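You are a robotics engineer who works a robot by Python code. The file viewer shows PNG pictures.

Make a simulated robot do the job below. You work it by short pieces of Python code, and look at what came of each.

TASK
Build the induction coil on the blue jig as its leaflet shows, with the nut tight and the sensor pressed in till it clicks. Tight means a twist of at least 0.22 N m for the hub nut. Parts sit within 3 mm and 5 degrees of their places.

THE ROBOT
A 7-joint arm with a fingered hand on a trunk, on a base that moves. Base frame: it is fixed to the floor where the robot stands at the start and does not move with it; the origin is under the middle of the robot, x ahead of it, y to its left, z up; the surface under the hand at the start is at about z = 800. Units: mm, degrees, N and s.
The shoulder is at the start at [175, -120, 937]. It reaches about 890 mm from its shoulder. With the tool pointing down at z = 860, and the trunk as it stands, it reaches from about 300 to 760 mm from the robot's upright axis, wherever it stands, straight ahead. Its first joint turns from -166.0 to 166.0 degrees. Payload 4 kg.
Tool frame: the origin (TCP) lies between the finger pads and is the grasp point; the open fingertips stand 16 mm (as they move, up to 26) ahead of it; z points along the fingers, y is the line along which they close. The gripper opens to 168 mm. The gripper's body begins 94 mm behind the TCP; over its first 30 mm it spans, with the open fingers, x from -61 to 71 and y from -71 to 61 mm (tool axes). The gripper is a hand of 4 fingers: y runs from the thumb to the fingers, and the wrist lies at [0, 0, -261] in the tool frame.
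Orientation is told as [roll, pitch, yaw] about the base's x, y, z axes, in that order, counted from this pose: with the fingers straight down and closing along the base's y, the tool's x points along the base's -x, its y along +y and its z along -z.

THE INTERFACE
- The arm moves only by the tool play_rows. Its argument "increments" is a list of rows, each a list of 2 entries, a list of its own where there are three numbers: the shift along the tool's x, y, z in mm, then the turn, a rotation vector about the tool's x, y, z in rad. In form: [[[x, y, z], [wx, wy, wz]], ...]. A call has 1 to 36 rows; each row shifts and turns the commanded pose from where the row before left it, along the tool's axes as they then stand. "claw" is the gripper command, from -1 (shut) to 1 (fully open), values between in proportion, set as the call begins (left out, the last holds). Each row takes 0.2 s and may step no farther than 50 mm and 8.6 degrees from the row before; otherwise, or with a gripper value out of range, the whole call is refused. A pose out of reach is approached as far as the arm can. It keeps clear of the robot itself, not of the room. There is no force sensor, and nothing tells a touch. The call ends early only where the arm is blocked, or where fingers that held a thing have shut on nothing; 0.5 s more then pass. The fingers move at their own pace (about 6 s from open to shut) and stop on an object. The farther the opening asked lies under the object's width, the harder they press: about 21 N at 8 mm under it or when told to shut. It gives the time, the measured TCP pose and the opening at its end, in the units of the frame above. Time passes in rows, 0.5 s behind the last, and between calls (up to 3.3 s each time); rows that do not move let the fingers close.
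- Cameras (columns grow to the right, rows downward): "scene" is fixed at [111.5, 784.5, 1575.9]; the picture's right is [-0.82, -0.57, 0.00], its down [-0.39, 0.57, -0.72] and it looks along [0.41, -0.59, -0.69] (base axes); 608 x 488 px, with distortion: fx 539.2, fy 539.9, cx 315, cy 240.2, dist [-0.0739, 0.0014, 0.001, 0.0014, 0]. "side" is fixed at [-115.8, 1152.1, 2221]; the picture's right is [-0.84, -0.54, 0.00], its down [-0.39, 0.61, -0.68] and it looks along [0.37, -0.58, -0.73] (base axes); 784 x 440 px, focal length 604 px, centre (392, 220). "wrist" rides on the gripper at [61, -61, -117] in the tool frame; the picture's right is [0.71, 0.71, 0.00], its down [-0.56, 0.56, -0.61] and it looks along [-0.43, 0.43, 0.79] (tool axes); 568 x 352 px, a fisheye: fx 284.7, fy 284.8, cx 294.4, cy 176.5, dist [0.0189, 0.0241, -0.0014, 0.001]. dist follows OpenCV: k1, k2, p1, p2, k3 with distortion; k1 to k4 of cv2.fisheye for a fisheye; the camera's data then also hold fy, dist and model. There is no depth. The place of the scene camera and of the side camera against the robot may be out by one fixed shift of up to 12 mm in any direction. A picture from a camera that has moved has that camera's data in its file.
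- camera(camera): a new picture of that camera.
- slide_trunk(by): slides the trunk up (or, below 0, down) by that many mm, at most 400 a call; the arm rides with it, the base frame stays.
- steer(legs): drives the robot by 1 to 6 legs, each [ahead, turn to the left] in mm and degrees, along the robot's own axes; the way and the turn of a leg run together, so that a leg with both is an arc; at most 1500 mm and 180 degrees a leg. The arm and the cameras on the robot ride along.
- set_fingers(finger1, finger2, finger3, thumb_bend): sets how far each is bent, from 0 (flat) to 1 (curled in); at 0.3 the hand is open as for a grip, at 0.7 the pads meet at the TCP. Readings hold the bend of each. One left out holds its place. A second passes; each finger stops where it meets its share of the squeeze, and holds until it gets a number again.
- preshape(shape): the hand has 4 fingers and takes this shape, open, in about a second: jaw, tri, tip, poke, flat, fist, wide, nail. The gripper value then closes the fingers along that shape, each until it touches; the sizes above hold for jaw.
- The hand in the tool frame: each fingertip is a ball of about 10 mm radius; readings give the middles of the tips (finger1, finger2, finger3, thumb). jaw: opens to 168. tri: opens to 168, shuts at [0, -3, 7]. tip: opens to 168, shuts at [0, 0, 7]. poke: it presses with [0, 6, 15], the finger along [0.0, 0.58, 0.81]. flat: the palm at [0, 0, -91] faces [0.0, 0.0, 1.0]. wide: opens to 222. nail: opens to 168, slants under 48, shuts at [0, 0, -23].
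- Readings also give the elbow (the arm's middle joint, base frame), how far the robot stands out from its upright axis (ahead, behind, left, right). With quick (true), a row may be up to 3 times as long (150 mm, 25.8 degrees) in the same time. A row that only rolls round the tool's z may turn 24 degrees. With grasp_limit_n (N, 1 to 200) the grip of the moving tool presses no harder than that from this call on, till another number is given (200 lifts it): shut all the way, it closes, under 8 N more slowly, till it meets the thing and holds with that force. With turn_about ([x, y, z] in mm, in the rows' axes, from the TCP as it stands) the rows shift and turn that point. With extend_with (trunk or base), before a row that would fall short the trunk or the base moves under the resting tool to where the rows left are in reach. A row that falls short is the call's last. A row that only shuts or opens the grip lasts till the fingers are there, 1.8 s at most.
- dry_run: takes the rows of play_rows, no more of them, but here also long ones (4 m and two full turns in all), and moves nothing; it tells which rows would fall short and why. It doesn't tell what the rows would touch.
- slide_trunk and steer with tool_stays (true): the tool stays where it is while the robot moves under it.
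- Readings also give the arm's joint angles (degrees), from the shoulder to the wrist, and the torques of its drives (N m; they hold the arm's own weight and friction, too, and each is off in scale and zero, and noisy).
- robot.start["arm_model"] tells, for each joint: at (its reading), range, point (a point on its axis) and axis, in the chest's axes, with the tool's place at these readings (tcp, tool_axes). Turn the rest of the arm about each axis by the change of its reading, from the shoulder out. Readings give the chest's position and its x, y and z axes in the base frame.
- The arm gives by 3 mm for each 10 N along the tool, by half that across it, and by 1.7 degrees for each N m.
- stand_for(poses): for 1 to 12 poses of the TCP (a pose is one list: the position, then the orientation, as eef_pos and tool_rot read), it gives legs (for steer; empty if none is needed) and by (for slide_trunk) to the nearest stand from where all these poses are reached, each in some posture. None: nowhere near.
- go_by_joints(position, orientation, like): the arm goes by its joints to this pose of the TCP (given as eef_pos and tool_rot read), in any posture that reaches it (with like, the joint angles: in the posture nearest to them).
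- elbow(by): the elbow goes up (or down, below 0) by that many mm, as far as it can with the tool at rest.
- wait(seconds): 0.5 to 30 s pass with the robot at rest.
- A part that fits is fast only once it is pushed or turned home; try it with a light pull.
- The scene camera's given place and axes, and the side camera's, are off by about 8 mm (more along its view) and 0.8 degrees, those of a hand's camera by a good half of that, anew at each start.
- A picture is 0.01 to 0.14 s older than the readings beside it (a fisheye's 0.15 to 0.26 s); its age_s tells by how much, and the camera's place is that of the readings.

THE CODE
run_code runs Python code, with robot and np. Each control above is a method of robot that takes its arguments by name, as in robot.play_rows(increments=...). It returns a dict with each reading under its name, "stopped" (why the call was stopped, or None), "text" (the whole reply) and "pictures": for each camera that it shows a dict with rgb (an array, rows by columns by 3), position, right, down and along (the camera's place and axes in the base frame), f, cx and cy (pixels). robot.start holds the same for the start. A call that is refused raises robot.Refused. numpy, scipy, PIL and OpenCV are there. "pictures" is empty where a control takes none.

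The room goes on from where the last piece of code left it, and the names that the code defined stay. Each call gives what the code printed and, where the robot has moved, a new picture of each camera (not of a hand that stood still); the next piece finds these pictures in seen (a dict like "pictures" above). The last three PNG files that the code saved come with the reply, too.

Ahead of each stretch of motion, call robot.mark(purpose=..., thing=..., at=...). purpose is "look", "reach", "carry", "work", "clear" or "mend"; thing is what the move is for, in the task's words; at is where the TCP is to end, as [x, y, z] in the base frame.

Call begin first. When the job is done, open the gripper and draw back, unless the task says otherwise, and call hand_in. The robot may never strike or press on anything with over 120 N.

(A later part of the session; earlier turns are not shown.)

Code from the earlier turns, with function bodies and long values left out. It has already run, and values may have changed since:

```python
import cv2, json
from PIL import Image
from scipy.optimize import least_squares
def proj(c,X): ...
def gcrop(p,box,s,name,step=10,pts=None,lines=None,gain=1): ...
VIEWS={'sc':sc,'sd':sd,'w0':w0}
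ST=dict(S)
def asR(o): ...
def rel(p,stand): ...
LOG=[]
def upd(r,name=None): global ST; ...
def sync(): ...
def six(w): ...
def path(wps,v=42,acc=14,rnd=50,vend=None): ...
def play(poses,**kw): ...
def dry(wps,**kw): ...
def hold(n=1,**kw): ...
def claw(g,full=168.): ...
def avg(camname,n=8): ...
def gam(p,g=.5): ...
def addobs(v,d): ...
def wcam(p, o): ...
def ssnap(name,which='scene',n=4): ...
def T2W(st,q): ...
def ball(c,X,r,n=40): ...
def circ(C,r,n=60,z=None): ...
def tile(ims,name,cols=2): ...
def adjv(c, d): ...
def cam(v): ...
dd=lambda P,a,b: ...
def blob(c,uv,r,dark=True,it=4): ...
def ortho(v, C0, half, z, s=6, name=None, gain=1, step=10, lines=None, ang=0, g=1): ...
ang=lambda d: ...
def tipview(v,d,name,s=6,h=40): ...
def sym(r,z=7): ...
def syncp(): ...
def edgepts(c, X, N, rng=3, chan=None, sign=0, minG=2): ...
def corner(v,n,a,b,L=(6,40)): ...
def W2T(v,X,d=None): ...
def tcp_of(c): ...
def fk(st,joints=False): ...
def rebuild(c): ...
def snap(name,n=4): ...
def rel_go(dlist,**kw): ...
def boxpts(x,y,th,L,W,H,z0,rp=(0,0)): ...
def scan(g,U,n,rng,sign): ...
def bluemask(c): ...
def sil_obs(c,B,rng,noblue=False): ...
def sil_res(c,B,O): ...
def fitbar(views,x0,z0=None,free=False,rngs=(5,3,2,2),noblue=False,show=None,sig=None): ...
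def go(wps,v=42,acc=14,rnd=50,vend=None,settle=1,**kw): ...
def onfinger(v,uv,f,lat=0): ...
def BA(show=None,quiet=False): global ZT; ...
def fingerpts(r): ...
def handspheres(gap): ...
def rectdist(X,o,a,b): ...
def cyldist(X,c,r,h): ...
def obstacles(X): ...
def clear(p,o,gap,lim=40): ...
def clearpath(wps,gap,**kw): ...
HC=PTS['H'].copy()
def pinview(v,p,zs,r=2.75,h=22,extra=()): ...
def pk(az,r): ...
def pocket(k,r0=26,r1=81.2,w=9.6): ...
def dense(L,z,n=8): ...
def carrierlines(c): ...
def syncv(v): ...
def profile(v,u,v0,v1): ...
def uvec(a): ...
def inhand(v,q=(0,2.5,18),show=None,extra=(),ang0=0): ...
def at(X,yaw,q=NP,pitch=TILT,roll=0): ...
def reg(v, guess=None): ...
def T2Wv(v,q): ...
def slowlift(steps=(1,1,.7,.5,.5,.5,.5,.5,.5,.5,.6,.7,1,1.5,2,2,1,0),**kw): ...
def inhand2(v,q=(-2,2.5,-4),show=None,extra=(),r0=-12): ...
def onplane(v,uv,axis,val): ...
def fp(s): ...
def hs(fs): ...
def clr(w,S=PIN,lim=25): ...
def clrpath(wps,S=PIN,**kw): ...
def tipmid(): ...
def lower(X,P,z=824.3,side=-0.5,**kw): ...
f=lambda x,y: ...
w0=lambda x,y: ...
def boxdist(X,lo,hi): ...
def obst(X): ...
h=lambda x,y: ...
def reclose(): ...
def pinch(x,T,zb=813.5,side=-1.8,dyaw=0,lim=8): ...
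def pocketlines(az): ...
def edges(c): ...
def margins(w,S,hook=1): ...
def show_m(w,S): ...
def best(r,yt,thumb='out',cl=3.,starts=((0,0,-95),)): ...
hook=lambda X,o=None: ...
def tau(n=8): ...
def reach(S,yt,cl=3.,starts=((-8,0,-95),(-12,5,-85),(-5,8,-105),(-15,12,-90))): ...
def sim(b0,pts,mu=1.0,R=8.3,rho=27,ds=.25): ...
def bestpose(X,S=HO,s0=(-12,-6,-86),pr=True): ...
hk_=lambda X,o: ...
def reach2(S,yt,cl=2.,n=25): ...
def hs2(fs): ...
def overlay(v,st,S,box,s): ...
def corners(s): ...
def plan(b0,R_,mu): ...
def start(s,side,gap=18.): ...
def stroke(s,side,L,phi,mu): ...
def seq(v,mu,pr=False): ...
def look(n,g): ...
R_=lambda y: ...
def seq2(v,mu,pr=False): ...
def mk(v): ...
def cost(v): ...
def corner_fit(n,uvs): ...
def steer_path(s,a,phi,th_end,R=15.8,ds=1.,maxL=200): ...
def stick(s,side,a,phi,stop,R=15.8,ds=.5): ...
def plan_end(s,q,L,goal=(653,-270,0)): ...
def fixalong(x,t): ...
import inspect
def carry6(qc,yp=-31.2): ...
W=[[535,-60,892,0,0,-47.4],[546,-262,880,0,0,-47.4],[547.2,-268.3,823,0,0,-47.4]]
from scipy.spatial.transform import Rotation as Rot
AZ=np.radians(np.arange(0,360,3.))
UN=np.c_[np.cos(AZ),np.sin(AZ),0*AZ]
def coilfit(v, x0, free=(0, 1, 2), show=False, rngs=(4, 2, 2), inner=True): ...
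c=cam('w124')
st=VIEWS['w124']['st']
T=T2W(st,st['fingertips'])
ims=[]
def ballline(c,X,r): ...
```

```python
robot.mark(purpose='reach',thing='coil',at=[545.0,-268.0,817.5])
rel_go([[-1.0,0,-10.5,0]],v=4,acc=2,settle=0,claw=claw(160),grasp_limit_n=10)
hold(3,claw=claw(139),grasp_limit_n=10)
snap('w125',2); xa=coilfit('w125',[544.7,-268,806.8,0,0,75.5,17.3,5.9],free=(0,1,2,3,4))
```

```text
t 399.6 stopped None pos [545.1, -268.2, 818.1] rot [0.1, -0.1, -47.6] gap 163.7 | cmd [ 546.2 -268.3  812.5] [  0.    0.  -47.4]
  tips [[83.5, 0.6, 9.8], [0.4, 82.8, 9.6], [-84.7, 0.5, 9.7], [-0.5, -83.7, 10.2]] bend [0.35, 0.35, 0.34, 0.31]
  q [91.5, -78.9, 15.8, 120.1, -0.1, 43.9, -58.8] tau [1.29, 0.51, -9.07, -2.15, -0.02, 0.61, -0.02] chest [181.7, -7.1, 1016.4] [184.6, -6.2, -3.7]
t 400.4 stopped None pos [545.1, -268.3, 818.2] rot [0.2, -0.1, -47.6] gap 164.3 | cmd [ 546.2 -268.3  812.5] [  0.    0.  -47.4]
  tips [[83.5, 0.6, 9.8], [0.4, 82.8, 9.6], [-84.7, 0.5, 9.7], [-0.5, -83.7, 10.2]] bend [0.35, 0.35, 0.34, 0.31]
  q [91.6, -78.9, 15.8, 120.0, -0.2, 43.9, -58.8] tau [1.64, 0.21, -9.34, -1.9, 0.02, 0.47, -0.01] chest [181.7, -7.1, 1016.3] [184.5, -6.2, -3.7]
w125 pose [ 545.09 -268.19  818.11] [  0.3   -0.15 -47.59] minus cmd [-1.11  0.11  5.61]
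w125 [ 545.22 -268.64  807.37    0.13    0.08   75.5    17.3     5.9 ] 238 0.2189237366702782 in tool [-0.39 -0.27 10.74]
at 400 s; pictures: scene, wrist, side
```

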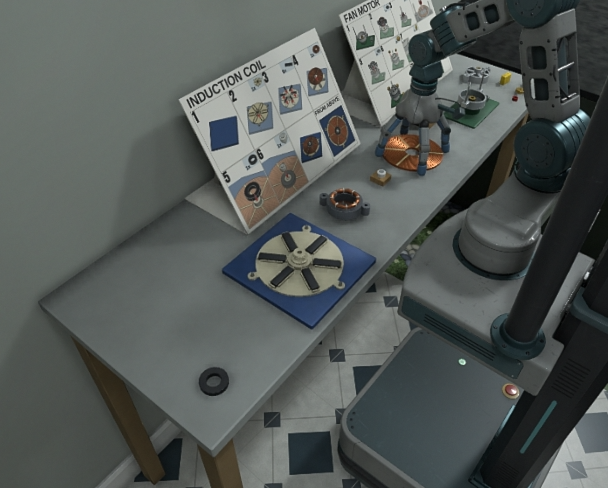

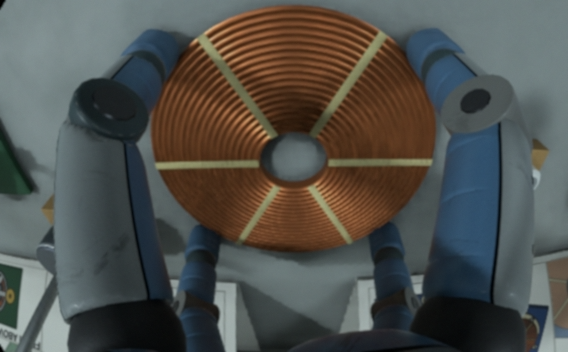

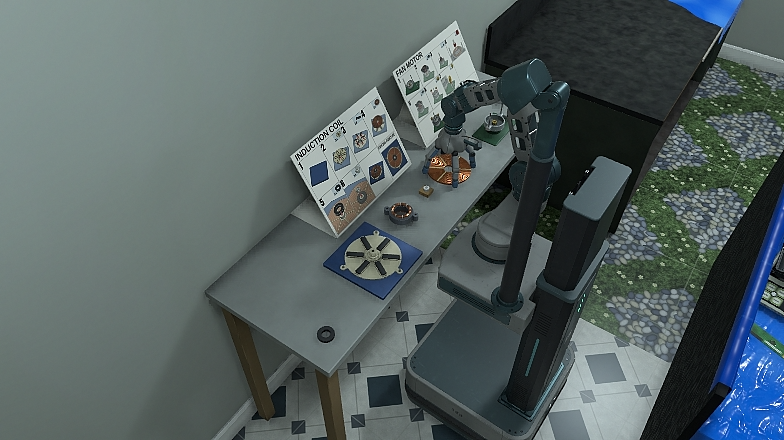

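```python
robot.mark(purpose='carry',thing='coil',at=[544.6,205.9,841.0])
slowlift((1.5,2,2,2,2,1.5,0))
snap('w126',2); xb_=coilfit('w126',[545.2,-268.6,811,0,0,75.5,17.3,5.9],free=(0,1,2,3,4),rngs=(7,4,2,2))
```

```text
t 402.3 stopped None pos [545.7, -269.1, 826.7] rot [0.3, -0.3, -47.6] gap 162.5 | cmd [ 546.2 -268.3  823.5] [  0.    0.  -47.4]
  tips [[78.2, -0.5, 10.8], [0.0, 77.6, 11.4], [-77.0, 0.6, 11.9], [0.1, -81.0, 9.9]] bend [0.37, 0.37, 0.37, 0.31]
  q [91.5, -78.8, 14.4, 119.9, -0.2, 45.4, -58.8] tau [1.4, 0.69, -12.49, -4.59, 0.12, 0.16, 0.03] chest [181.7, -7.1, 1016.5] [184.5, -6.2, -3.7]
w126 pose [ 545.23 -268.08  826.89] [  0.31  -0.27 -47.59] minus cmd [-0.97  0.22  3.39]
w126 [ 544.83 -268.69  814.93    0.16    0.46   75.5    17.3     5.9 ] 236 0.2009482350747471 in tool [-0.12 -0.77 11.97]
at 402 s; pictures: scene, wrist, side
```

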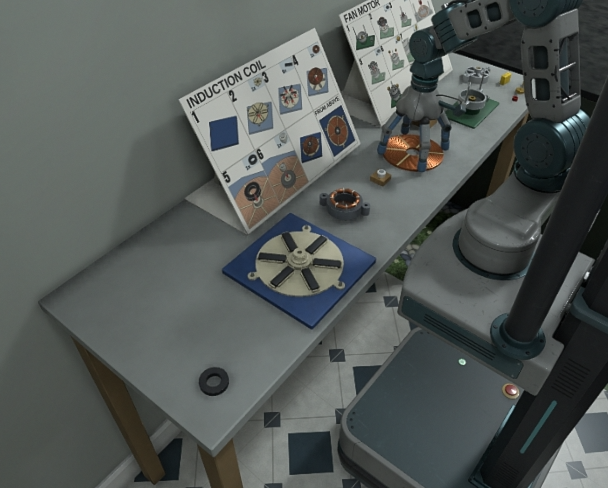

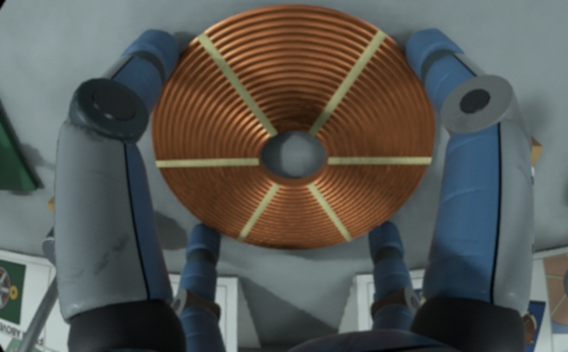

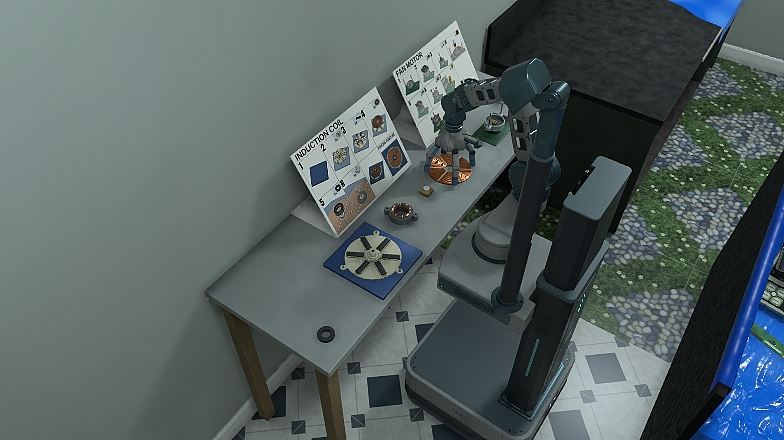

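```python
c=snap('w127',2); print({k:v for k,v in c['st'].items() if k in('time_s','fingertips','joint torques','eef_pos')}, c.get('age_s'), VIEWS['w126']['st'].get('time_s'),VIEWS['w126'].get('age_s'))
xb_=coilfit('w127',[545.2,-268.6,811,0,0,75.5,17.3,5.9],free=(0,1,2,3,4),rngs=(8,4,2,2))
ssnap('sc127')
tile([Image.fromarray(cam(v)['rgb'].astype(np.uint8)) for v in('w124','w125','w126','w127')],'a.png'); gcrop(cam('sc127'),(365,100,465,190),8,'b.png',step=0)
```

```text
w127 pose [ 545.23 -268.08  826.89] [  0.31  -0.27 -47.59] minus cmd [-0.97  0.22  3.39]
{'time_s': 402.3, 'eef_pos': array([ 545.23, -268.08,  826.89]), 'fingertips': [[78.2, -0.5, 10.8], [0.0, 77.6, 11.4], [-77.0, 0.6, 11.9], [0.1, -81.0, 9.9]], 'joint torques': [1.4, 0.69, -12.49, -4.59, 0.12, 0.16, 0.03]} 0.241 402.3 0.241
w127 [ 544.83 -268.67  814.91    0.12    0.41   75.5    17.3     5.9 ] 236 0.1978225030355192 in tool [-0.11 -0.76 11.98]
at 402 s; pictures: a.png, b.png
```

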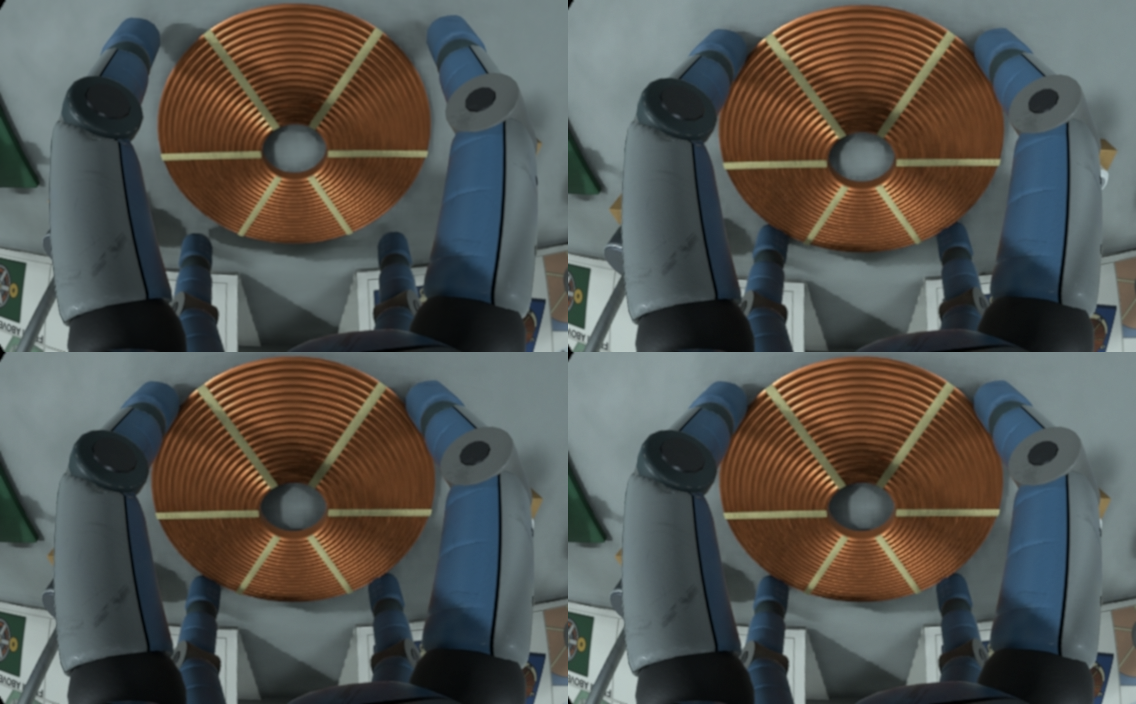

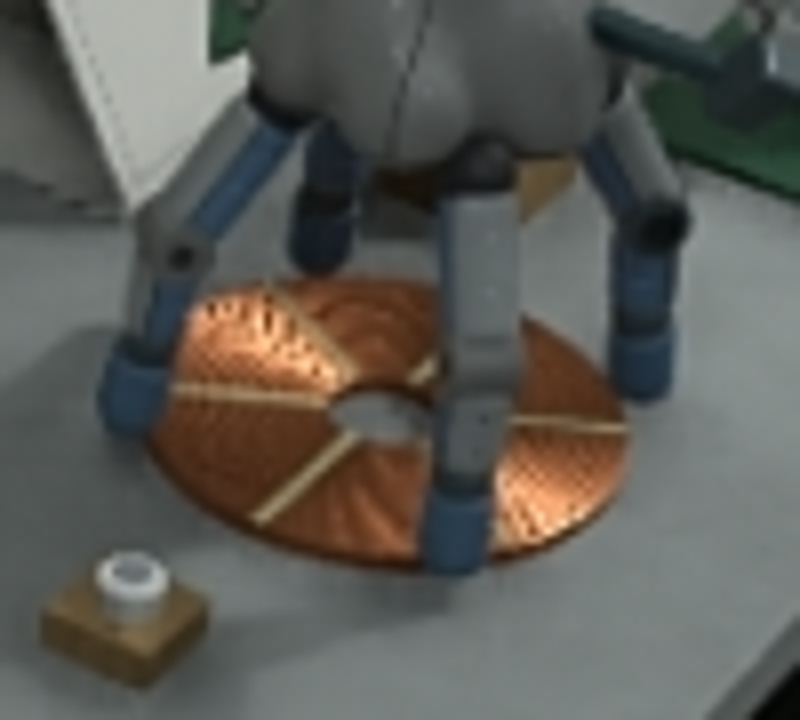

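```python
def flow(a,b,box):
    A=cam(a)['rgb'].astype(np.float32).mean(2); B=cam(b)['rgb'].astype(np.float32).mean(2)
    t=A[box[1]:box[3],box[0]:box[2]]; m=cv2.matchTemplate(cv2.resize(B,None,fx=5,fy=5,interpolation=cv2.INTER_CUBIC),cv2.resize(t,None,fx=5,fy=5,interpolation=cv2.INTER_CUBIC),cv2.TM_CCOEFF_NORMED)
    j=np.unravel_index(m.argmax(),m.shape); return np.array([j[1]/5-box[0],j[0]/5-box[1]]),m.max()
for box in ((5,160,45,200),(0,255,25,315),(225,262,255,300),(345,262,372,300)):
    print(box,flow('w124','w125',box),flow('w124','w126',box))
print(robot.camera(camera='wrist')['text'])
```

```text
(5, 160, 45, 200) (array([-5.,  7.]), np.float32(0.985543)) (array([-1. ,  2.8]), np.float32(0.9935253))
(0, 255, 25, 315) (array([192.4, -10.2]), np.float32(0.6632799)) (array([0., 2.]), np.float32(0.9969716))
(225, 262, 255, 300) (array([-1.6,  7.8]), np.float32(0.996024)) (array([-0.4,  2.8]), np.float32(0.99496055))
(345, 262, 372, 300) (array([0., 8.]), np.float32(0.9659675)) (array([-0.4,  2.8]), np.float32(0.99342465))
taken
at 402 s; pictures: none, as the robot has not moved
```

```python
for L in LOG:
    if L['time_s']<55: print(L['time_s'],L['shape'],L['finger_gap'],L['eef_pos'],L['fingertips'],L['bend'],L['joint torques'][2:4])
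print([(k,VIEWS[k]['st']['time_s']) for k in VIEWS if k.startswith('w') and 'st' in VIEWS[k] and VIEWS[k]['st']['time_s']<30])
print(ST['text'])
```

```text
1.6 jaw 167.9 [632.1, -243.7, 1056.6] [[92.8, 0.5, 7.8], [0.1, 93.0, 6.5], [-92.3, -0.4, 6.9], [0.0, -93.0, 7.0]] [0.3, 0.3, 0.3, 0.3] [-10.4, -6.37]
5.4 jaw 167.9 [536.3, 163.0, 944.6] [[92.8, 0.5, 7.8], [0.1, 93.0, 6.5], [-92.3, -0.4, 6.9], [0.0, -93.0, 7.0]] [0.3, 0.3, 0.3, 0.3] [-4.42, -6.69]
8.3 jaw 58.5 [726.4, 468.8, 900.6] [[39.3, 0.3, 7.2], [-0.6, 38.8, 6.9], [-40.2, -0.4, 7.5], [-0.3, -38.5, 7.2]] [0.56, 0.56, 0.56, 0.56] [-25.82, -7.12]
9.8 jaw 35.4 [723.6, 472.0, 830.9] [[27.0, 0.1, 5.9], [0.2, 27.3, 6.7], [-26.6, 0.1, 6.8], [0.1, -26.7, 7.1]] [0.62, 0.62, 0.62, 0.62] [-26.64, -6.6]
11.1 jaw 19.5 [724.2, 470.2, 832.4] [[18.9, -0.7, 6.6], [-0.4, 18.7, 5.5], [-18.7, -0.2, 6.0], [-0.1, -18.9, 6.5]] [0.66, 0.66, 0.65, 0.65] [-24.95, -6.81]
14.8 jaw 20.0 [543.4, 206.4, 860.0] [[18.0, -0.8, 6.1], [-0.2, 18.0, 5.6], [-18.7, -0.3, 5.2], [0.1, -17.5, 5.5]] [0.66, 0.66, 0.66, 0.65] [-9.91, -6.23]
16.7 jaw 19.9 [544.8, 206.6, 858.7] [[18.0, -0.8, 6.1], [-0.2, 18.0, 5.6], [-18.7, -0.3, 5.2], [0.1, -17.5, 5.5]] [0.66, 0.66, 0.66, 0.65] [-10.03, -6.04]
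18.4 jaw 19.9 [545.7, 205.2, 845.7] [[18.0, -0.8, 6.1], [-0.2, 18.0, 5.6], [-18.7, -0.3, 5.2], [0.1, -17.5, 5.5]] [0.66, 0.66, 0.66, 0.65] [-7.75, -4.29]
19.1 jaw 27.9 [546.2, 204.7, 845.2] [[22.8, 0.3, 5.3], [-0.1, 21.9, 5.8], [-21.9, 0.2, 5.7], [0.2, -22.1, 6.0]] [0.64, 0.64, 0.64, 0.63] [-8.98, -5.13]
20.6 jaw 49.6 [545.9, 205.7, 910.5] [[35.4, 0.3, 5.9], [-0.6, 34.8, 7.0], [-34.0, 0.2, 7.0], [0.0, -34.8, 7.5]] [0.58, 0.58, 0.58, 0.58] [-7.72, -6.81]
21.5 nail 166.7 [546.0, 205.9, 910.1] [[115.2, 0.0, -5.9], [0.4, 91.9, 6.8], [-116.0, -0.1, -6.3], [-0.2, -91.6, 6.9]] [0.13, 0.31, 0.12, 0.3] [-8.63, -6.32]
26.5 nail 26.7 [665.7, 329.9, 904.8] [[124.2, -0.2, -12.4], [-0.2, 23.6, -23.2], [-124.6, 0.1, -11.7], [-0.2, -23.6, -24.6]] [0.05, 0.71, 0.05, 0.47] [-18.08, -6.36]
27.4 jaw 164.9 [665.6, 329.9, 904.8] [[95.1, 0.3, 6.8], [-0.3, 88.8, 8.0], [-94.1, 0.8, 6.0], [0.0, -90.9, 7.8]] [0.29, 0.33, 0.3, 0.31] [-17.58, -6.7]
32.4 jaw 33.7 [722.8, 257.1, 852.6] [[27.3, -0.3, 6.3], [0.3, 26.7, 7.1], [-26.9, 0.2, 6.8], [0.2, -26.5, 7.1]] [0.62, 0.61, 0.62, 0.62] [-19.07, -6.04]
34.1 jaw 33.7 [724.4, 254.5, 818.7] [[26.2, 0.5, 7.0], [0.3, 26.7, 7.1], [-26.9, 0.2, 6.8], [0.2, -26.5, 7.1]] [0.62, 0.61, 0.62, 0.62] [-15.94, -4.7]
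35.4 jaw 22.7 [724.6, 254.5, 818.3] [[20.5, 0.2, 5.9], [-0.1, 20.0, 5.7], [-20.7, -0.4, 6.8], [0.0, -20.5, 6.1]] [0.65, 0.65, 0.65, 0.65] [-16.59, -4.74]
36.6 jaw 21.3 [723.6, 254.9, 829.5] [[16.9, 0.2, 5.9], [0.9, 16.6, 5.1], [-16.5, 0.0, 5.4], [-0.7, -16.6, 4.7]] [0.67, 0.68, 0.68, 0.65] [-19.95, -6.4]
38.1 jaw 21.3 [723.6, 254.9, 829.7] [[16.9, 0.2, 5.9], [0.9, 16.6, 5.1], [-16.5, 0.0, 5.4], [-0.7, -16.6, 4.7]] [0.67, 0.68, 0.68, 0.65] [-19.52, -6.25]
40.4 jaw 1.2 [572.5, 262.7, 855.4] [[11.9, -0.4, 7.4], [0.4, 11.5, 7.7], [-11.4, -0.4, 6.5], [0.3, -11.3, 6.6]] [0.68, 0.68, 0.68, 0.7] [-11.35, -6.01]
41.0 jaw 0.1 [572.8, 263.0, 855.2] [[11.1, 0.0, 7.9], [0.5, 9.9, 7.5], [-10.9, -0.2, 7.8], [0.2, -9.5, 8.1]] [0.69, 0.69, 0.69, 0.7] [-11.36, -5.77]
43.9 jaw 0.1 [678.2, 262.7, 826.5] [[10.5, 0.2, 6.7], [-0.3, 9.3, 6.8], [-10.7, 0.0, 7.5], [-0.6, -10.1, 6.8]] [0.69, 0.7, 0.69, 0.7] [-12.19, -2.83]
46.9 jaw 0.1 [701.2, 346.6, 823.1] [[11.1, 0.2, 7.1], [-0.2, 9.9, 8.0], [-11.9, 0.4, 7.5], [-0.6, -10.1, 6.8]] [0.69, 0.69, 0.69, 0.7] [-21.52, -5.89]
48.2 jaw 1.1 [702.1, 347.3, 817.6] [[11.0, 0.3, 6.6], [0.2, 9.9, 6.9], [-10.4, 0.2, 7.0], [-0.6, -10.1, 6.8]] [0.69, 0.7, 0.69, 0.7] [-20.38, -5.59]
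51.1 jaw 0.3 [681.8, 259.0, 825.4] [[11.0, 0.3, 6.6], [0.2, 9.9, 6.9], [-10.4, 0.2, 7.0], [1.1, -8.9, 6.2]] [0.69, 0.7, 0.69, 0.7] [-11.69, -3.18]
53.8 jaw 0.2 [681.5, 257.9, 841.6] [[11.9, 1.0, 8.8], [-0.2, 9.8, 7.8], [-11.4, -0.2, 7.1], [0.2, -9.6, 7.2]] [0.69, 0.69, 0.69, 0.7] [-16.36, -6.0]
[('w0', 0.0), ('w1', 1.6), ('w2', 5.4), ('w3', 8.3), ('w4', 11.1), ('w5', 14.8), ('w6', 16.7), ('w7', 18.4), ('w8', 20.6), ('w9', 21.5), ('w10', 26.5)]
time_s: 402.3
eef_pos: [545.7, -269.1, 826.7]
tool_rot: [0.3, -0.3, -47.6]
finger_gap: 162.5
shape: jaw
bend: [0.37, 0.37, 0.37, 0.31]
fingertips: [[78.2, -0.5, 10.8], [0.0, 77.6, 11.4], [-77.0, 0.6, 11.9], [0.1, -81.0, 9.9]]
joint angles: [91.5, -78.8, 14.4, 119.9, -0.2, 45.4, -58.8]
joint torques: [1.4, 0.69, -12.49, -4.59, 0.12, 0.16, 0.03]
elbow: [323.5, -205.1, 1261.4]
joints allow a turn about the tool's z of: [230.0, -110.0]
trunk travel left (down, up): [-501.0, 89.0]
robot x, y, heading: [184.5, -6.2, -3.7]
stands out: [452.0, 255.0, 267.0, 311.0]
chest position: [181.7, -7.1, 1016.5]
chest axes: [[0.9978, -0.0668, 0.0002], [0.0668, 0.9978, -0.0002], [-0.0002, 0.0002, 1.0]]
at 402 s; pictures: none, as the robot has not moved
```

```python
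robot.mark(purpose='mend',thing='coil',at=[545.0,-268.3,817.5])
hold(3,claw=1.0,grasp_limit_n=200)
rel_go([[0,-0.2,-3.5,0]],v=1,acc=1,settle=0,claw=claw(150))
```

```text
t 403.4 stopped None pos [545.1, -269.0, 825.5] rot [0.2, 0.0, -47.6] gap 166.8 | cmd [ 546.2 -268.3  823.5] [  0.    0.  -47.4]
  tips [[92.2, 0.0, 7.0], [-0.1, 94.8, 6.9], [-93.9, -0.3, 6.3], [0.5, -93.5, 6.1]] bend [0.3, 0.3, 0.3, 0.31]
  q [91.4, -78.8, 14.5, 120.0, -0.1, 45.3, -58.8] tau [1.12, 0.4, -14.46, -5.47, -0.04, -0.06, -0.01] chest [181.9, -7.3, 1016.2] [184.5, -6.2, -3.7]
t 405.2 stopped None pos [544.7, -268.9, 821.0] rot [0.2, 0.0, -47.6] gap 151.2 | cmd [ 546.2 -268.5  820. ] [  0.    0.  -47.4]
  tips [[83.8, 0.0, 6.7], [0.0, 84.4, 7.3], [-85.5, 0.8, 7.4], [0.0, -84.4, 7.6]] bend [0.34, 0.34, 0.34, 0.34]
  q [91.4, -78.7, 15.0, 120.1, -0.1, 44.7, -58.9] tau [0.91, 0.25, -14.29, -5.39, -0.01, -0.07, -0.01] chest [182.0, -7.3, 1016.2] [184.5, -6.2, -3.7]
at 405 s; pictures: scene, wrist, side
```

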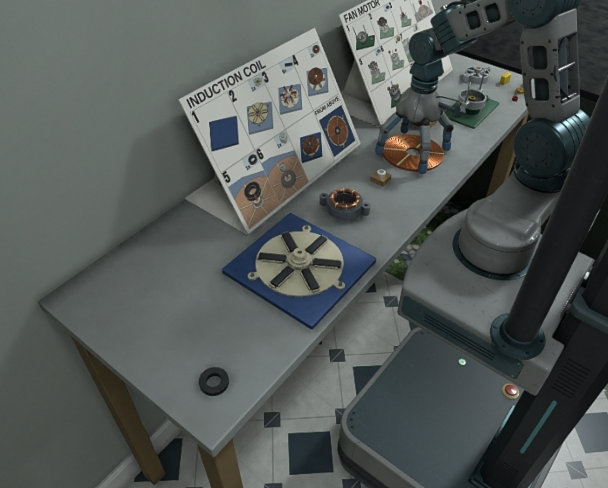

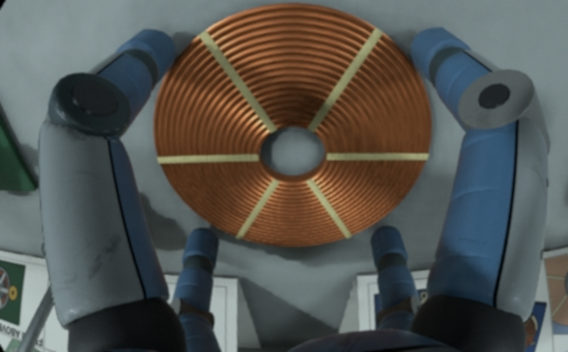

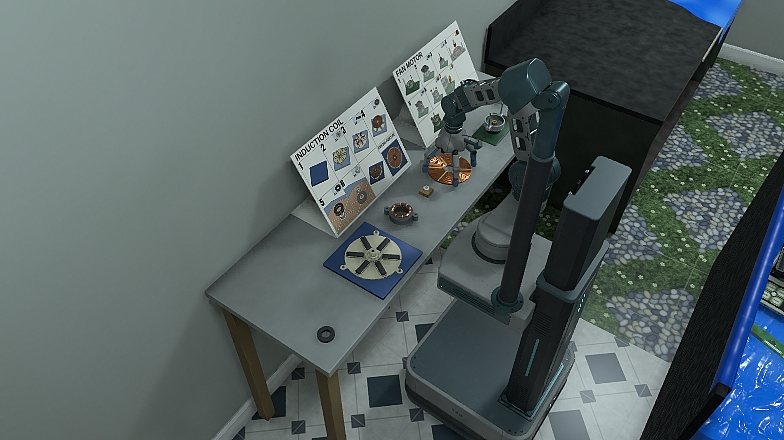

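```python
rel_go([[0,0,-6.5,0]],v=3,acc=2,settle=1)
hold(4,claw=claw(136))
snap('w128',2); xa=coilfit('w128',[544.9,-268.5,806.8,0,0,75.5,17.3,5.9],free=(0,1,2,3,4))
```

```text
t 406.3 stopped None pos [546.2, -268.7, 816.1] rot [0.1, 0.1, -47.6] gap 150.4 | cmd [ 546.2 -268.5  813.5] [  0.    0.  -47.4]
  tips [[85.1, -0.3, 6.8], [0.0, 84.4, 7.3], [-85.6, 0.2, 6.4], [0.0, -84.4, 7.6]] bend [0.34, 0.34, 0.34, 0.34]
  q [91.2, -78.6, 16.0, 120.4, 0.0, 43.6, -58.8] tau [0.8, 0.04, -13.85, -5.44, -0.41, -0.28, 0.01] chest [181.8, -7.3, 1016.3] [184.5, -6.2, -3.7]
t 407.7 stopped None pos [544.2, -268.2, 815.9] rot [0.3, -0.1, -47.6] gap 147.3 | cmd [ 546.2 -268.5  813.5] [  0.    0.  -47.4]
  tips [[79.8, 0.4, 7.0], [0.5, 80.4, 7.3], [-82.7, 0.5, 6.4], [-0.4, -83.5, 7.1]] bend [0.36, 0.36, 0.35, 0.35]
  q [91.2, -78.6, 15.8, 120.4, -0.1, 43.5, -58.7] tau [0.93, 0.38, -13.39, -5.08, -0.05, -0.36, -0.03] chest [181.7, -7.2, 1016.3] [184.5, -6.2, -3.7]
w128 pose [ 544.56 -267.88  816.09] [  0.28  -0.18 -47.62] minus cmd [-1.64  0.62  2.59]
w128 [ 543.57 -269.55  807.3     0.17   -0.02   75.5    17.3     5.9 ] 234 0.20480380390953562 in tool [-0.54 -1.9   8.78]
at 408 s; pictures: scene, wrist, side
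```

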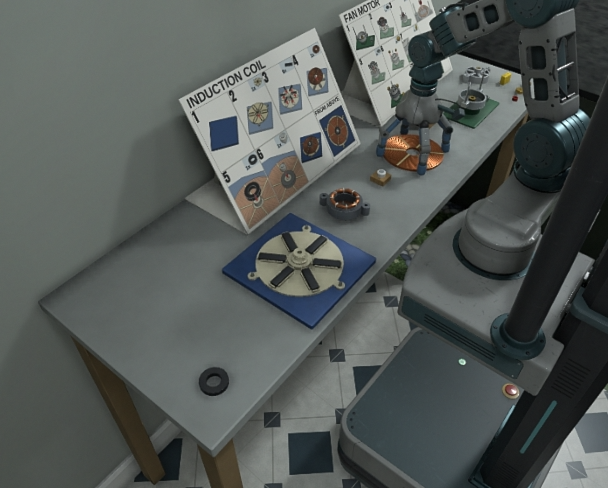

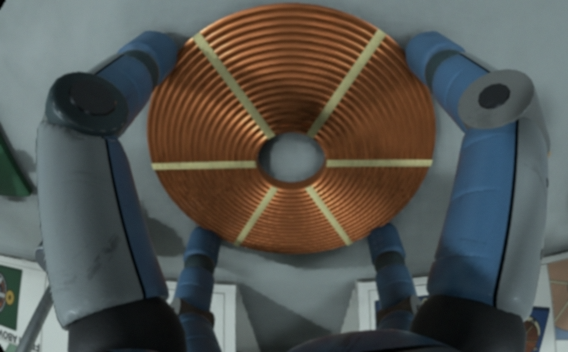

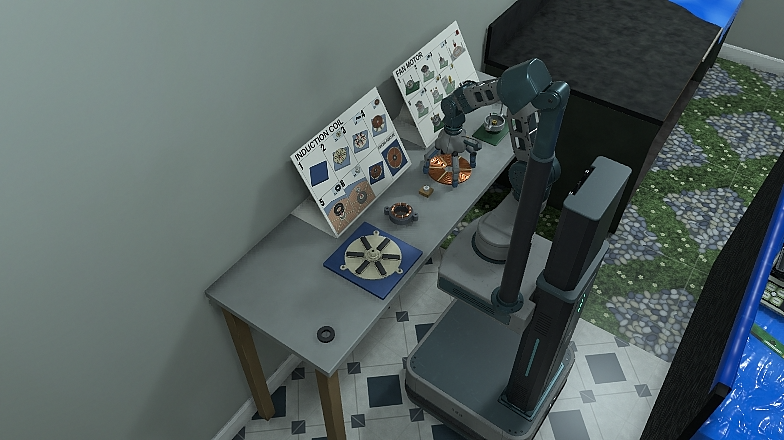

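```python
robot.mark(purpose='carry',thing='coil',at=[544.6,205.9,838.5])
slowlift((1,1.5,1.5,1.2,.8,.5))
snap('w129',2); xb_=coilfit('w129',[543.6,-269.5,810,0,0,75.5,17.3,5.9],free=(0,1,2,3,4),rngs=(7,4,2,2))
if ST['finger_gap']>144.5:
    slowlift((.5,.5,.5,.5,.5))
    snap('w130',2); xb_=coilfit('w130',[543.6,-269.5,813,0,0,75.5,17.3,5.9],free=(0,1,2,3,4),rngs=(7,4,2,2))
```

```text
t 409.4 stopped None pos [544.6, -268.5, 820.4] rot [0.2, -0.1, -47.5] gap 147.3 | cmd [ 546.2 -268.5  820. ] [  0.    0.  -47.4]
  tips [[79.8, 0.4, 7.0], [0.5, 80.4, 7.3], [-82.7, 0.5, 6.4], [-0.4, -83.5, 7.1]] bend [0.36, 0.36, 0.35, 0.35]
  q [91.2, -78.5, 15.1, 120.4, -0.1, 44.4, -58.8] tau [1.39, 0.51, -16.42, -6.39, -0.02, -0.05, -0.01] chest [182.1, -7.4, 1016.2] [184.5, -6.2, -3.7]
w129 pose [ 545.02 -268.3   820.58] [  0.19  -0.1  -47.58] minus cmd [-1.18  0.2   0.58]
w129 [ 544.05 -270.13  811.      0.21    0.22   75.5    17.3     5.9 ] 234 0.20190291187050885 in tool [-0.68 -1.98  9.57]
t 410.9 stopped None pos [544.7, -268.8, 824.0] rot [0.2, -0.1, -47.5] gap 147.4 | cmd [ 546.2 -268.5  822.5] [  0.    0.  -47.4]
  tips [[79.8, 0.4, 7.0], [0.5, 80.4, 7.3], [-82.7, 0.5, 6.4], [-0.4, -83.5, 7.1]] bend [0.36, 0.36, 0.35, 0.35]
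  q [91.1, -78.4, 14.6, 120.2, -0.1, 45.0, -58.8] tau [0.93, 0.37, -16.49, -6.96, -0.05, -0.06, 0.0] chest [182.1, -7.4, 1016.2] [184.5, -6.2, -3.7]
w130 pose [ 544.61 -268.23  824.22] [  0.18  -0.15 -47.6 ] minus cmd [-1.59  0.27  1.72]
w130 [ 543.65 -270.13  814.56    0.05    0.37   75.5    17.3     5.9 ] 234 0.22272964654201496 in tool [-0.73 -2.02  9.66]
at 411 s; pictures: scene, wrist, side
```

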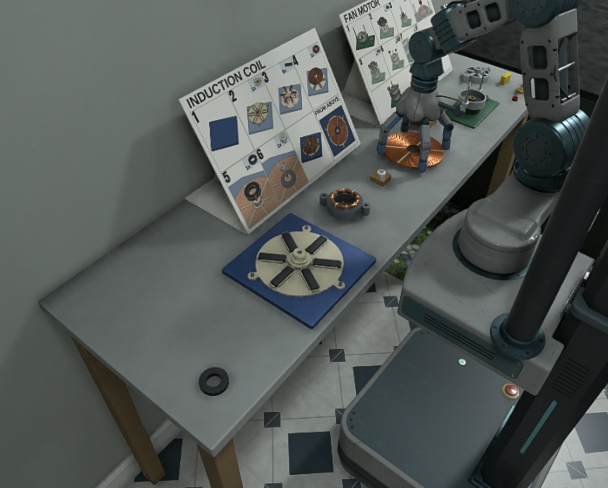

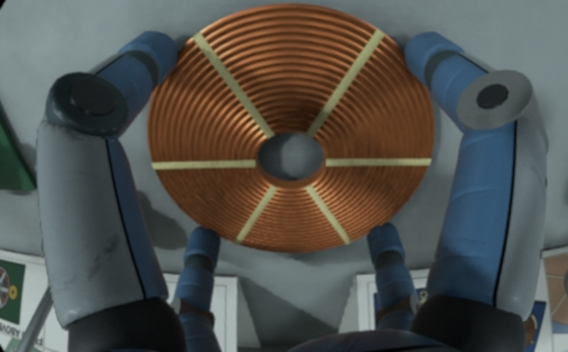

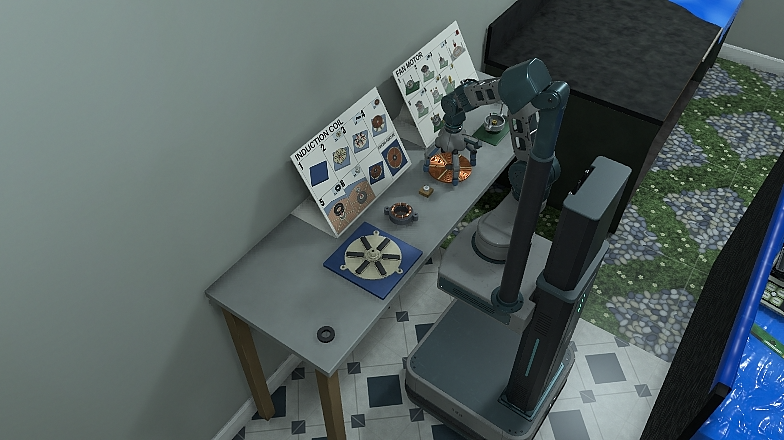

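```python
W=[[546,-264,862,0,0,-47.4],[545,-150,870,0,0,-47.4],[545.7,208.6,871,0,0,-47.4],[545.7,208.6,865,0,0,-47.4]]
P1=path(W,v=30,acc=5,vend=4,rnd=[35,50,5])
P1+=[(np.array([545.7,208.6,z]),np.array([0,0,-47.4])) for z in (862,858,854,851.5,851)]
print(len(P1),[p.round(1).tolist() for p,o in P1[-9:]])
play(P1)
snap('w131',2); d=reg('w131'); g=T2Wv('w131',[-.73,-2.02,9.8])[0]
xc_=coilfit('w131',[*g,0,0,75.5,17.3,5.9],free=(0,1,2,3,4),inner=False,show=True); print('coil-hub',xc_[:2]-HC[:2])
```

```text
29 [[545.7, 194.6, 871.0], [545.7, 204.7, 870.9], [545.7, 208.6, 867.3], [545.7, 208.6, 865.0], [545.7, 208.6, 862.0], [545.7, 208.6, 858.0], [545.7, 208.6, 854.0], [545.7, 208.6, 851.5], [545.7, 208.6, 851.0]]
t 417.2 stopped None pos [545.2, 207.9, 850.9] rot [0.2, -0.1, -47.5] gap 147.5 | cmd [545.7 208.6 851. ] [  0.    0.  -47.4]
  tips [[79.8, 0.4, 7.0], [0.5, 80.4, 7.3], [-82.7, 0.5, 6.4], [-0.4, -83.5, 7.1]] bend [0.36, 0.36, 0.35, 0.35]
  q [46.6, -110.9, 24.0, 99.6, 0.3, 56.3, 17.8] tau [1.23, 0.22, -20.79, -7.25, -0.02, -0.17, -0.01] chest [182.1, -7.1, 1016.3] [184.5, -6.2, -3.7]
w131 pose [545.74 208.82 852.57] [  0.2   -0.15 -47.56] minus cmd [0.04 0.22 1.57]
reg w131 [-0.14 -1.58  0.  ]
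w131 [544.98 205.78 843.15  -0.22   0.84  75.5   17.3    5.9 ] 113 0.19607277679997398 in tool [-0.63 -1.47  9.42]
coil-hub [ 0.36 -0.13]
at 417 s; pictures: scene, wrist, side, a.png
```

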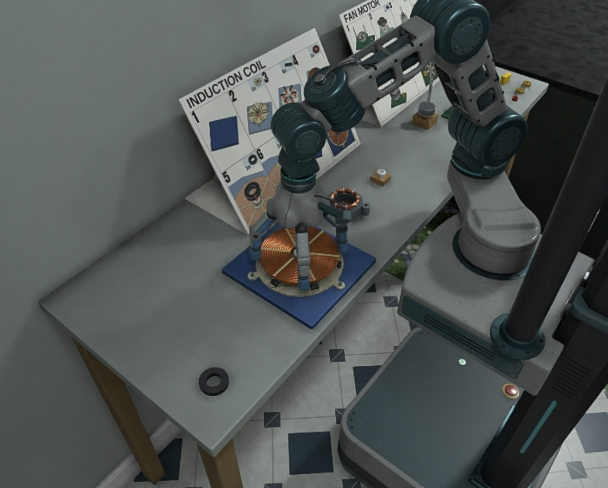

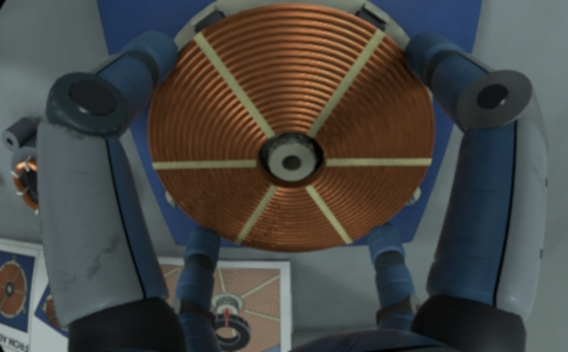

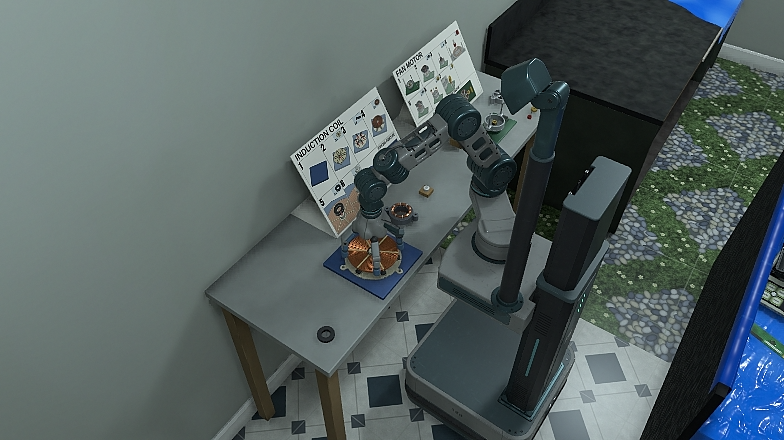

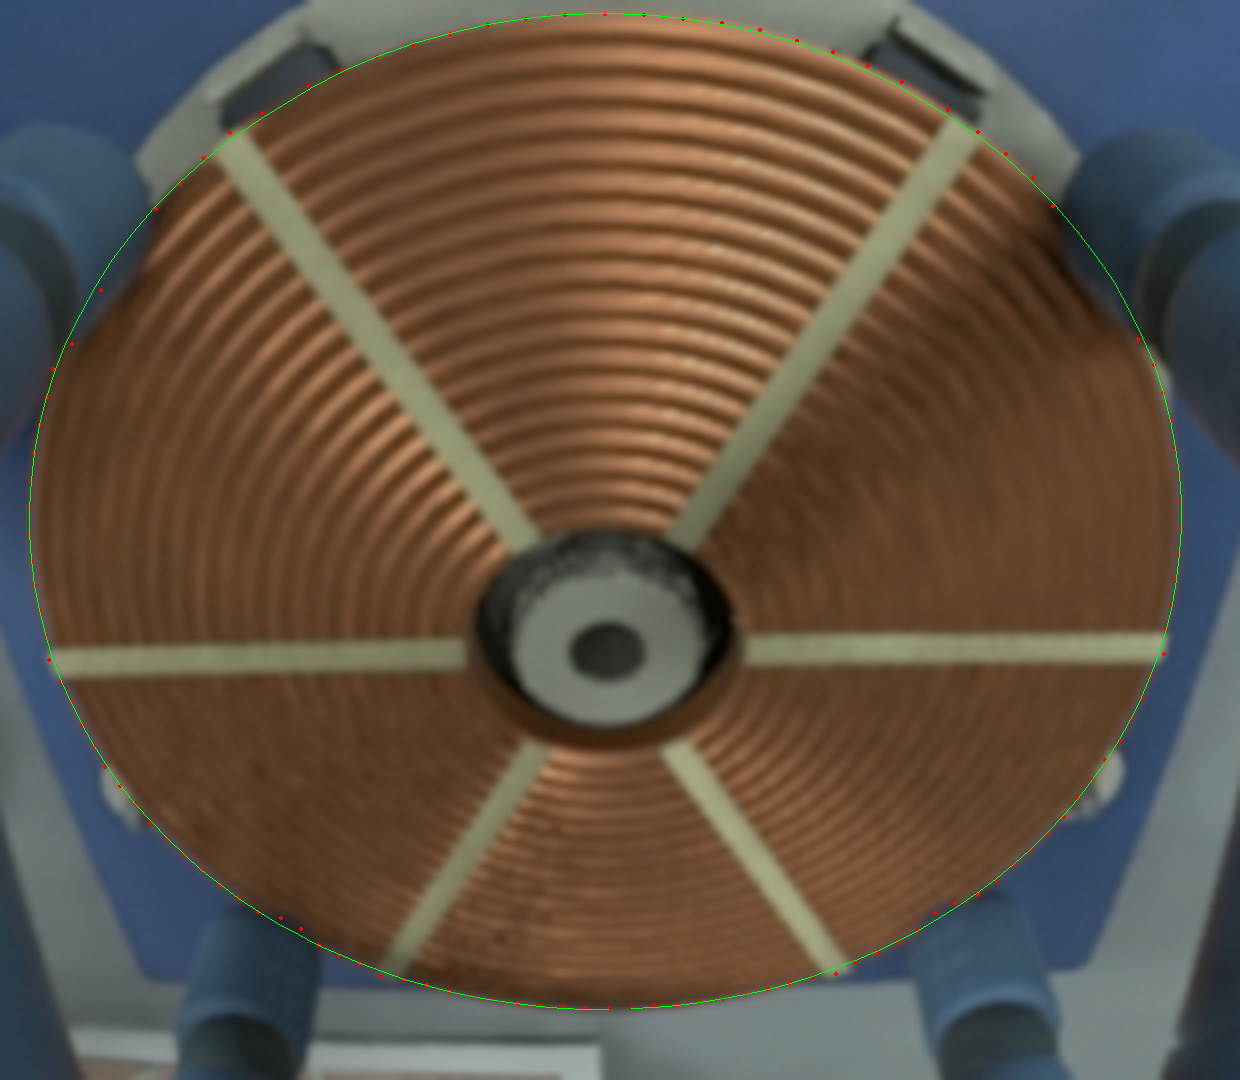

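```python
rel_go([[-0.2,0.2,-14.5,0]],v=3.5,acc=1.8,settle=1)
snap('w132',2); d=reg('w132'); g=T2Wv('w132',[-.73,-2.02,9.6])[0]
xc_=coilfit('w132',[*g,0,0,75.5,17.3,5.9],free=(0,1,2,3,4),inner=False,show=True); print('coil-hub',xc_[:2]-HC[:2])
```

```text
t 419.1 stopped None pos [546.6, 209.3, 841.3] rot [0.2, -0.2, -47.5] gap 147.5 | cmd [545.5 208.8 836.5] [  0.    0.  -47.4]
  tips [[79.8, 0.4, 7.0], [0.5, 80.4, 7.3], [-82.7, 0.5, 6.4], [-0.4, -83.5, 7.1]] bend [0.36, 0.36, 0.35, 0.35]
  q [46.5, -110.9, 25.1, 100.2, 0.4, 54.6, 17.8] tau [0.82, 0.22, -15.12, -4.69, -0.05, -0.43, 0.03] chest [181.6, -7.4, 1016.3] [184.5, -6.2, -3.7]
w132 pose [546.14 209.36 842.06] [  0.23  -0.23 -47.54] minus cmd [0.64 0.56 5.56]
reg w132 [ 0.14 -1.38  0.  ]
w132 [545.58 206.23 833.74   0.     0.59  75.5   17.3    5.9 ] 114 0.3032308344192136 in tool [-0.79 -1.73  8.32]
coil-hub [0.95 0.32]
at 419 s; pictures: scene, wrist, side, a.png
```

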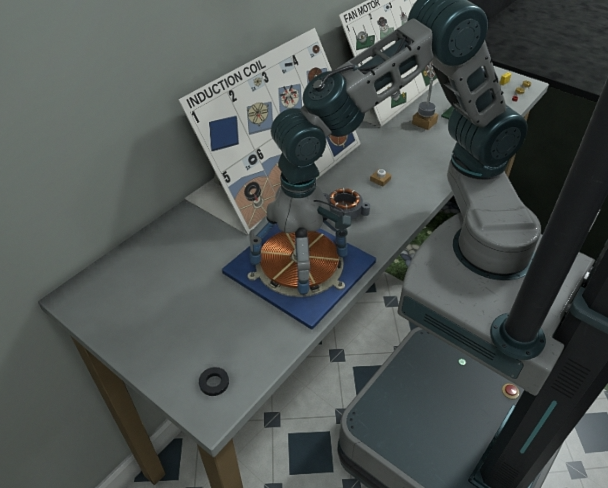

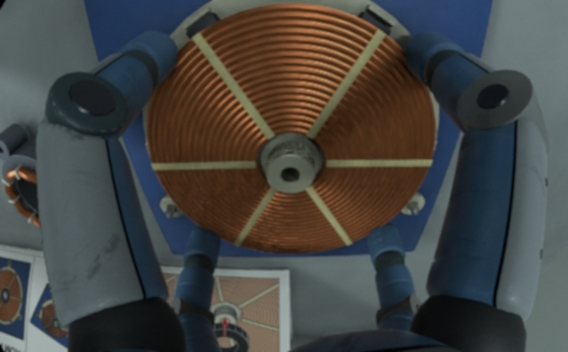

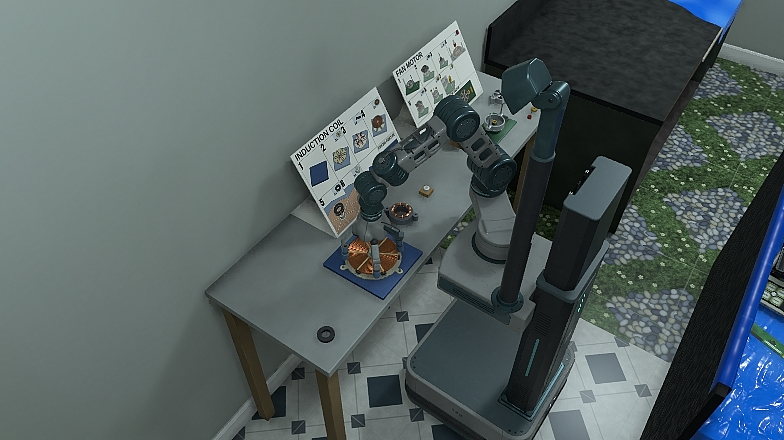

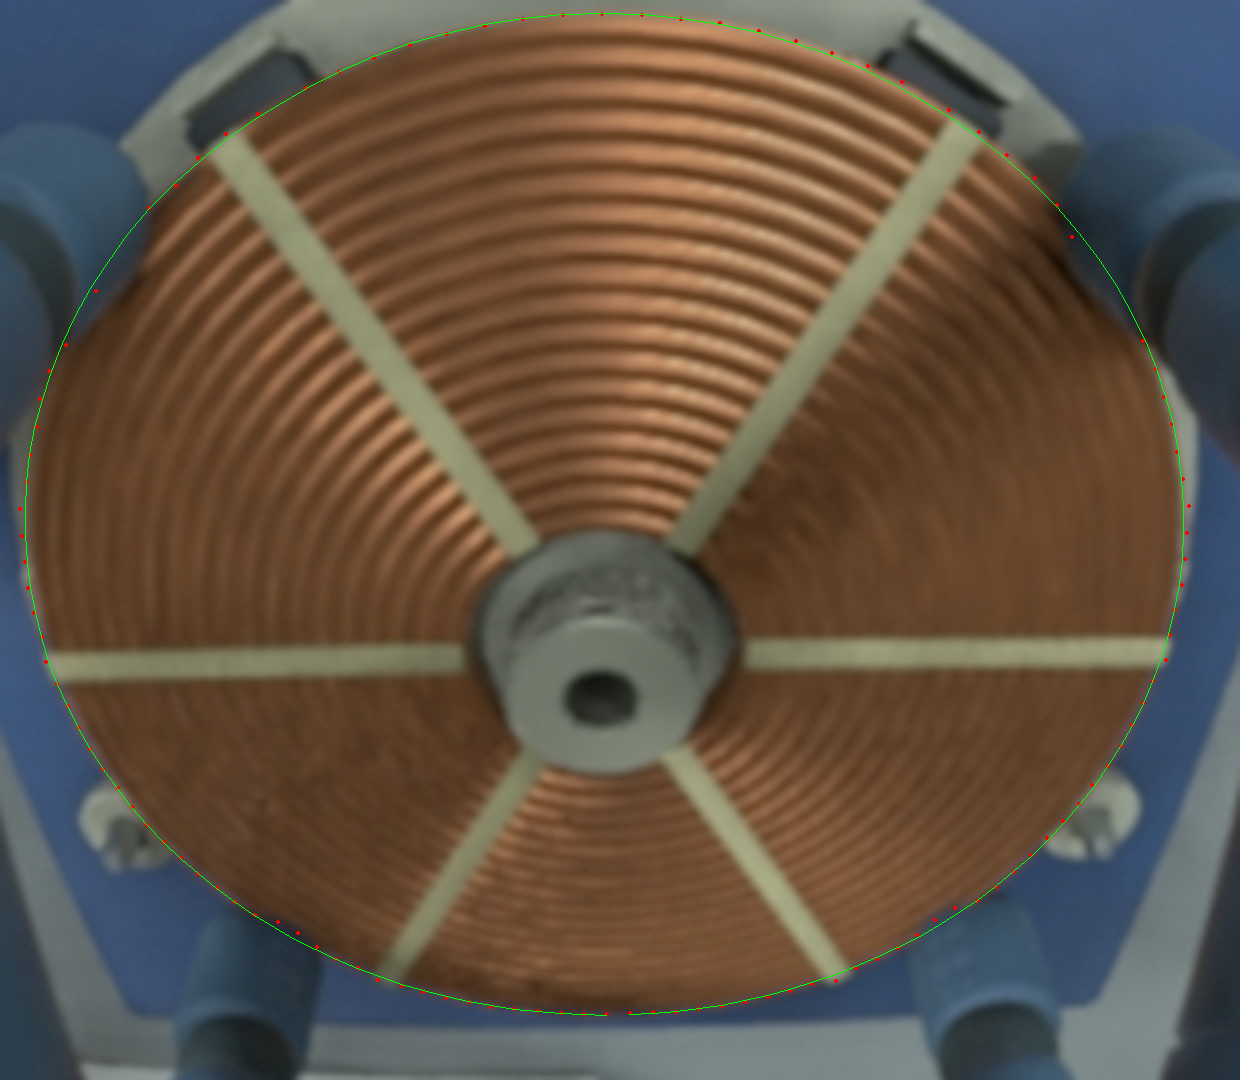

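```python
robot.mark(purpose='clear',thing='coil',at=[543.0,222.0,885.0])
slowlift((1.5,1.5,.3),claw=1.0)
go([[545.5,209,868,0,0,-47.4],[542,228,886,0,0,-40]],v=24,acc=8,rnd=15,settle=1)
snap('w133'); d=reg('w133')
xc_=coilfit('w133',[*HC[:2],833,0,0,75.5,17.3,5.9],free=(0,1,2,3,4),inner=False); print('coil-hub',xc_[:2]-HC[:2])
ortho('w133',HC[:2],100,833,s=5,name='a.png',g=.75,lines=[[[*HC[:2],0],[*pk(27.6+60*k,90)[:2],0]] for k in range(6)])
ssnap('sc133',n=8) if 'n' in inspect.signature(ssnap).parameters else ssnap('sc133')
tile([gcrop(gam(cam('sc133'),.5),(190,358,238,406),12,None,step=10),gcrop(gam(cam('w133'),.6),(250,100,330,180),7.2,None,step=10)],'b.png')
```

```text
t 420.1 stopped None pos [544.2, 207.7, 840.0] rot [0.2, -0.1, -47.5] gap 168.1 | cmd [545.5 208.8 839.8] [  0.    0.  -47.4]
  tips [[93.4, -0.7, 6.5], [0.1, 92.7, 7.1], [-93.3, -0.1, 6.2], [0.1, -93.9, 7.8]] bend [0.3, 0.3, 0.3, 0.3]
  q [46.5, -110.9, 25.0, 100.5, 0.3, 54.4, 17.9] tau [1.39, 0.31, -18.7, -6.08, -0.09, -0.04, 0.0] chest [181.9, -7.2, 1016.2] [184.5, -6.2, -3.7]
t 422.0 stopped None pos [542.3, 228.3, 888.0] rot [0.1, 0.1, -40.3] gap 168.1 | cmd [542. 228. 886.] [  0.   0. -40.]
  tips [[93.4, -0.7, 6.5], [-0.6, 93.7, 6.6], [-93.4, -0.1, 7.2], [0.1, -93.9, 7.8]] bend [0.29, 0.3, 0.3, 0.3]
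  q [41.8, -108.4, 21.4, 95.7, -0.1, 62.8, 13.0] tau [1.2, 0.52, -17.84, -6.37, 0.02, -0.05, -0.04] chest [182.0, -7.1, 1016.3] [184.5, -6.2, -3.7]
w133 pose [542.77 228.45 888.35] [  0.14   0.07 -40.19] minus cmd [0.77 0.45 2.35]
reg w133 [-0.38 -2.32  0.  ]
w133 [545.   206.4  834.12  -0.22  -0.09  75.5   17.3    5.9 ] 120 0.19767999142293008 in tool [-14.79 -13.52  54.18]
coil-hub [0.38 0.49]
at 422 s; pictures: scene, wrist, side, a.png, b.png
```

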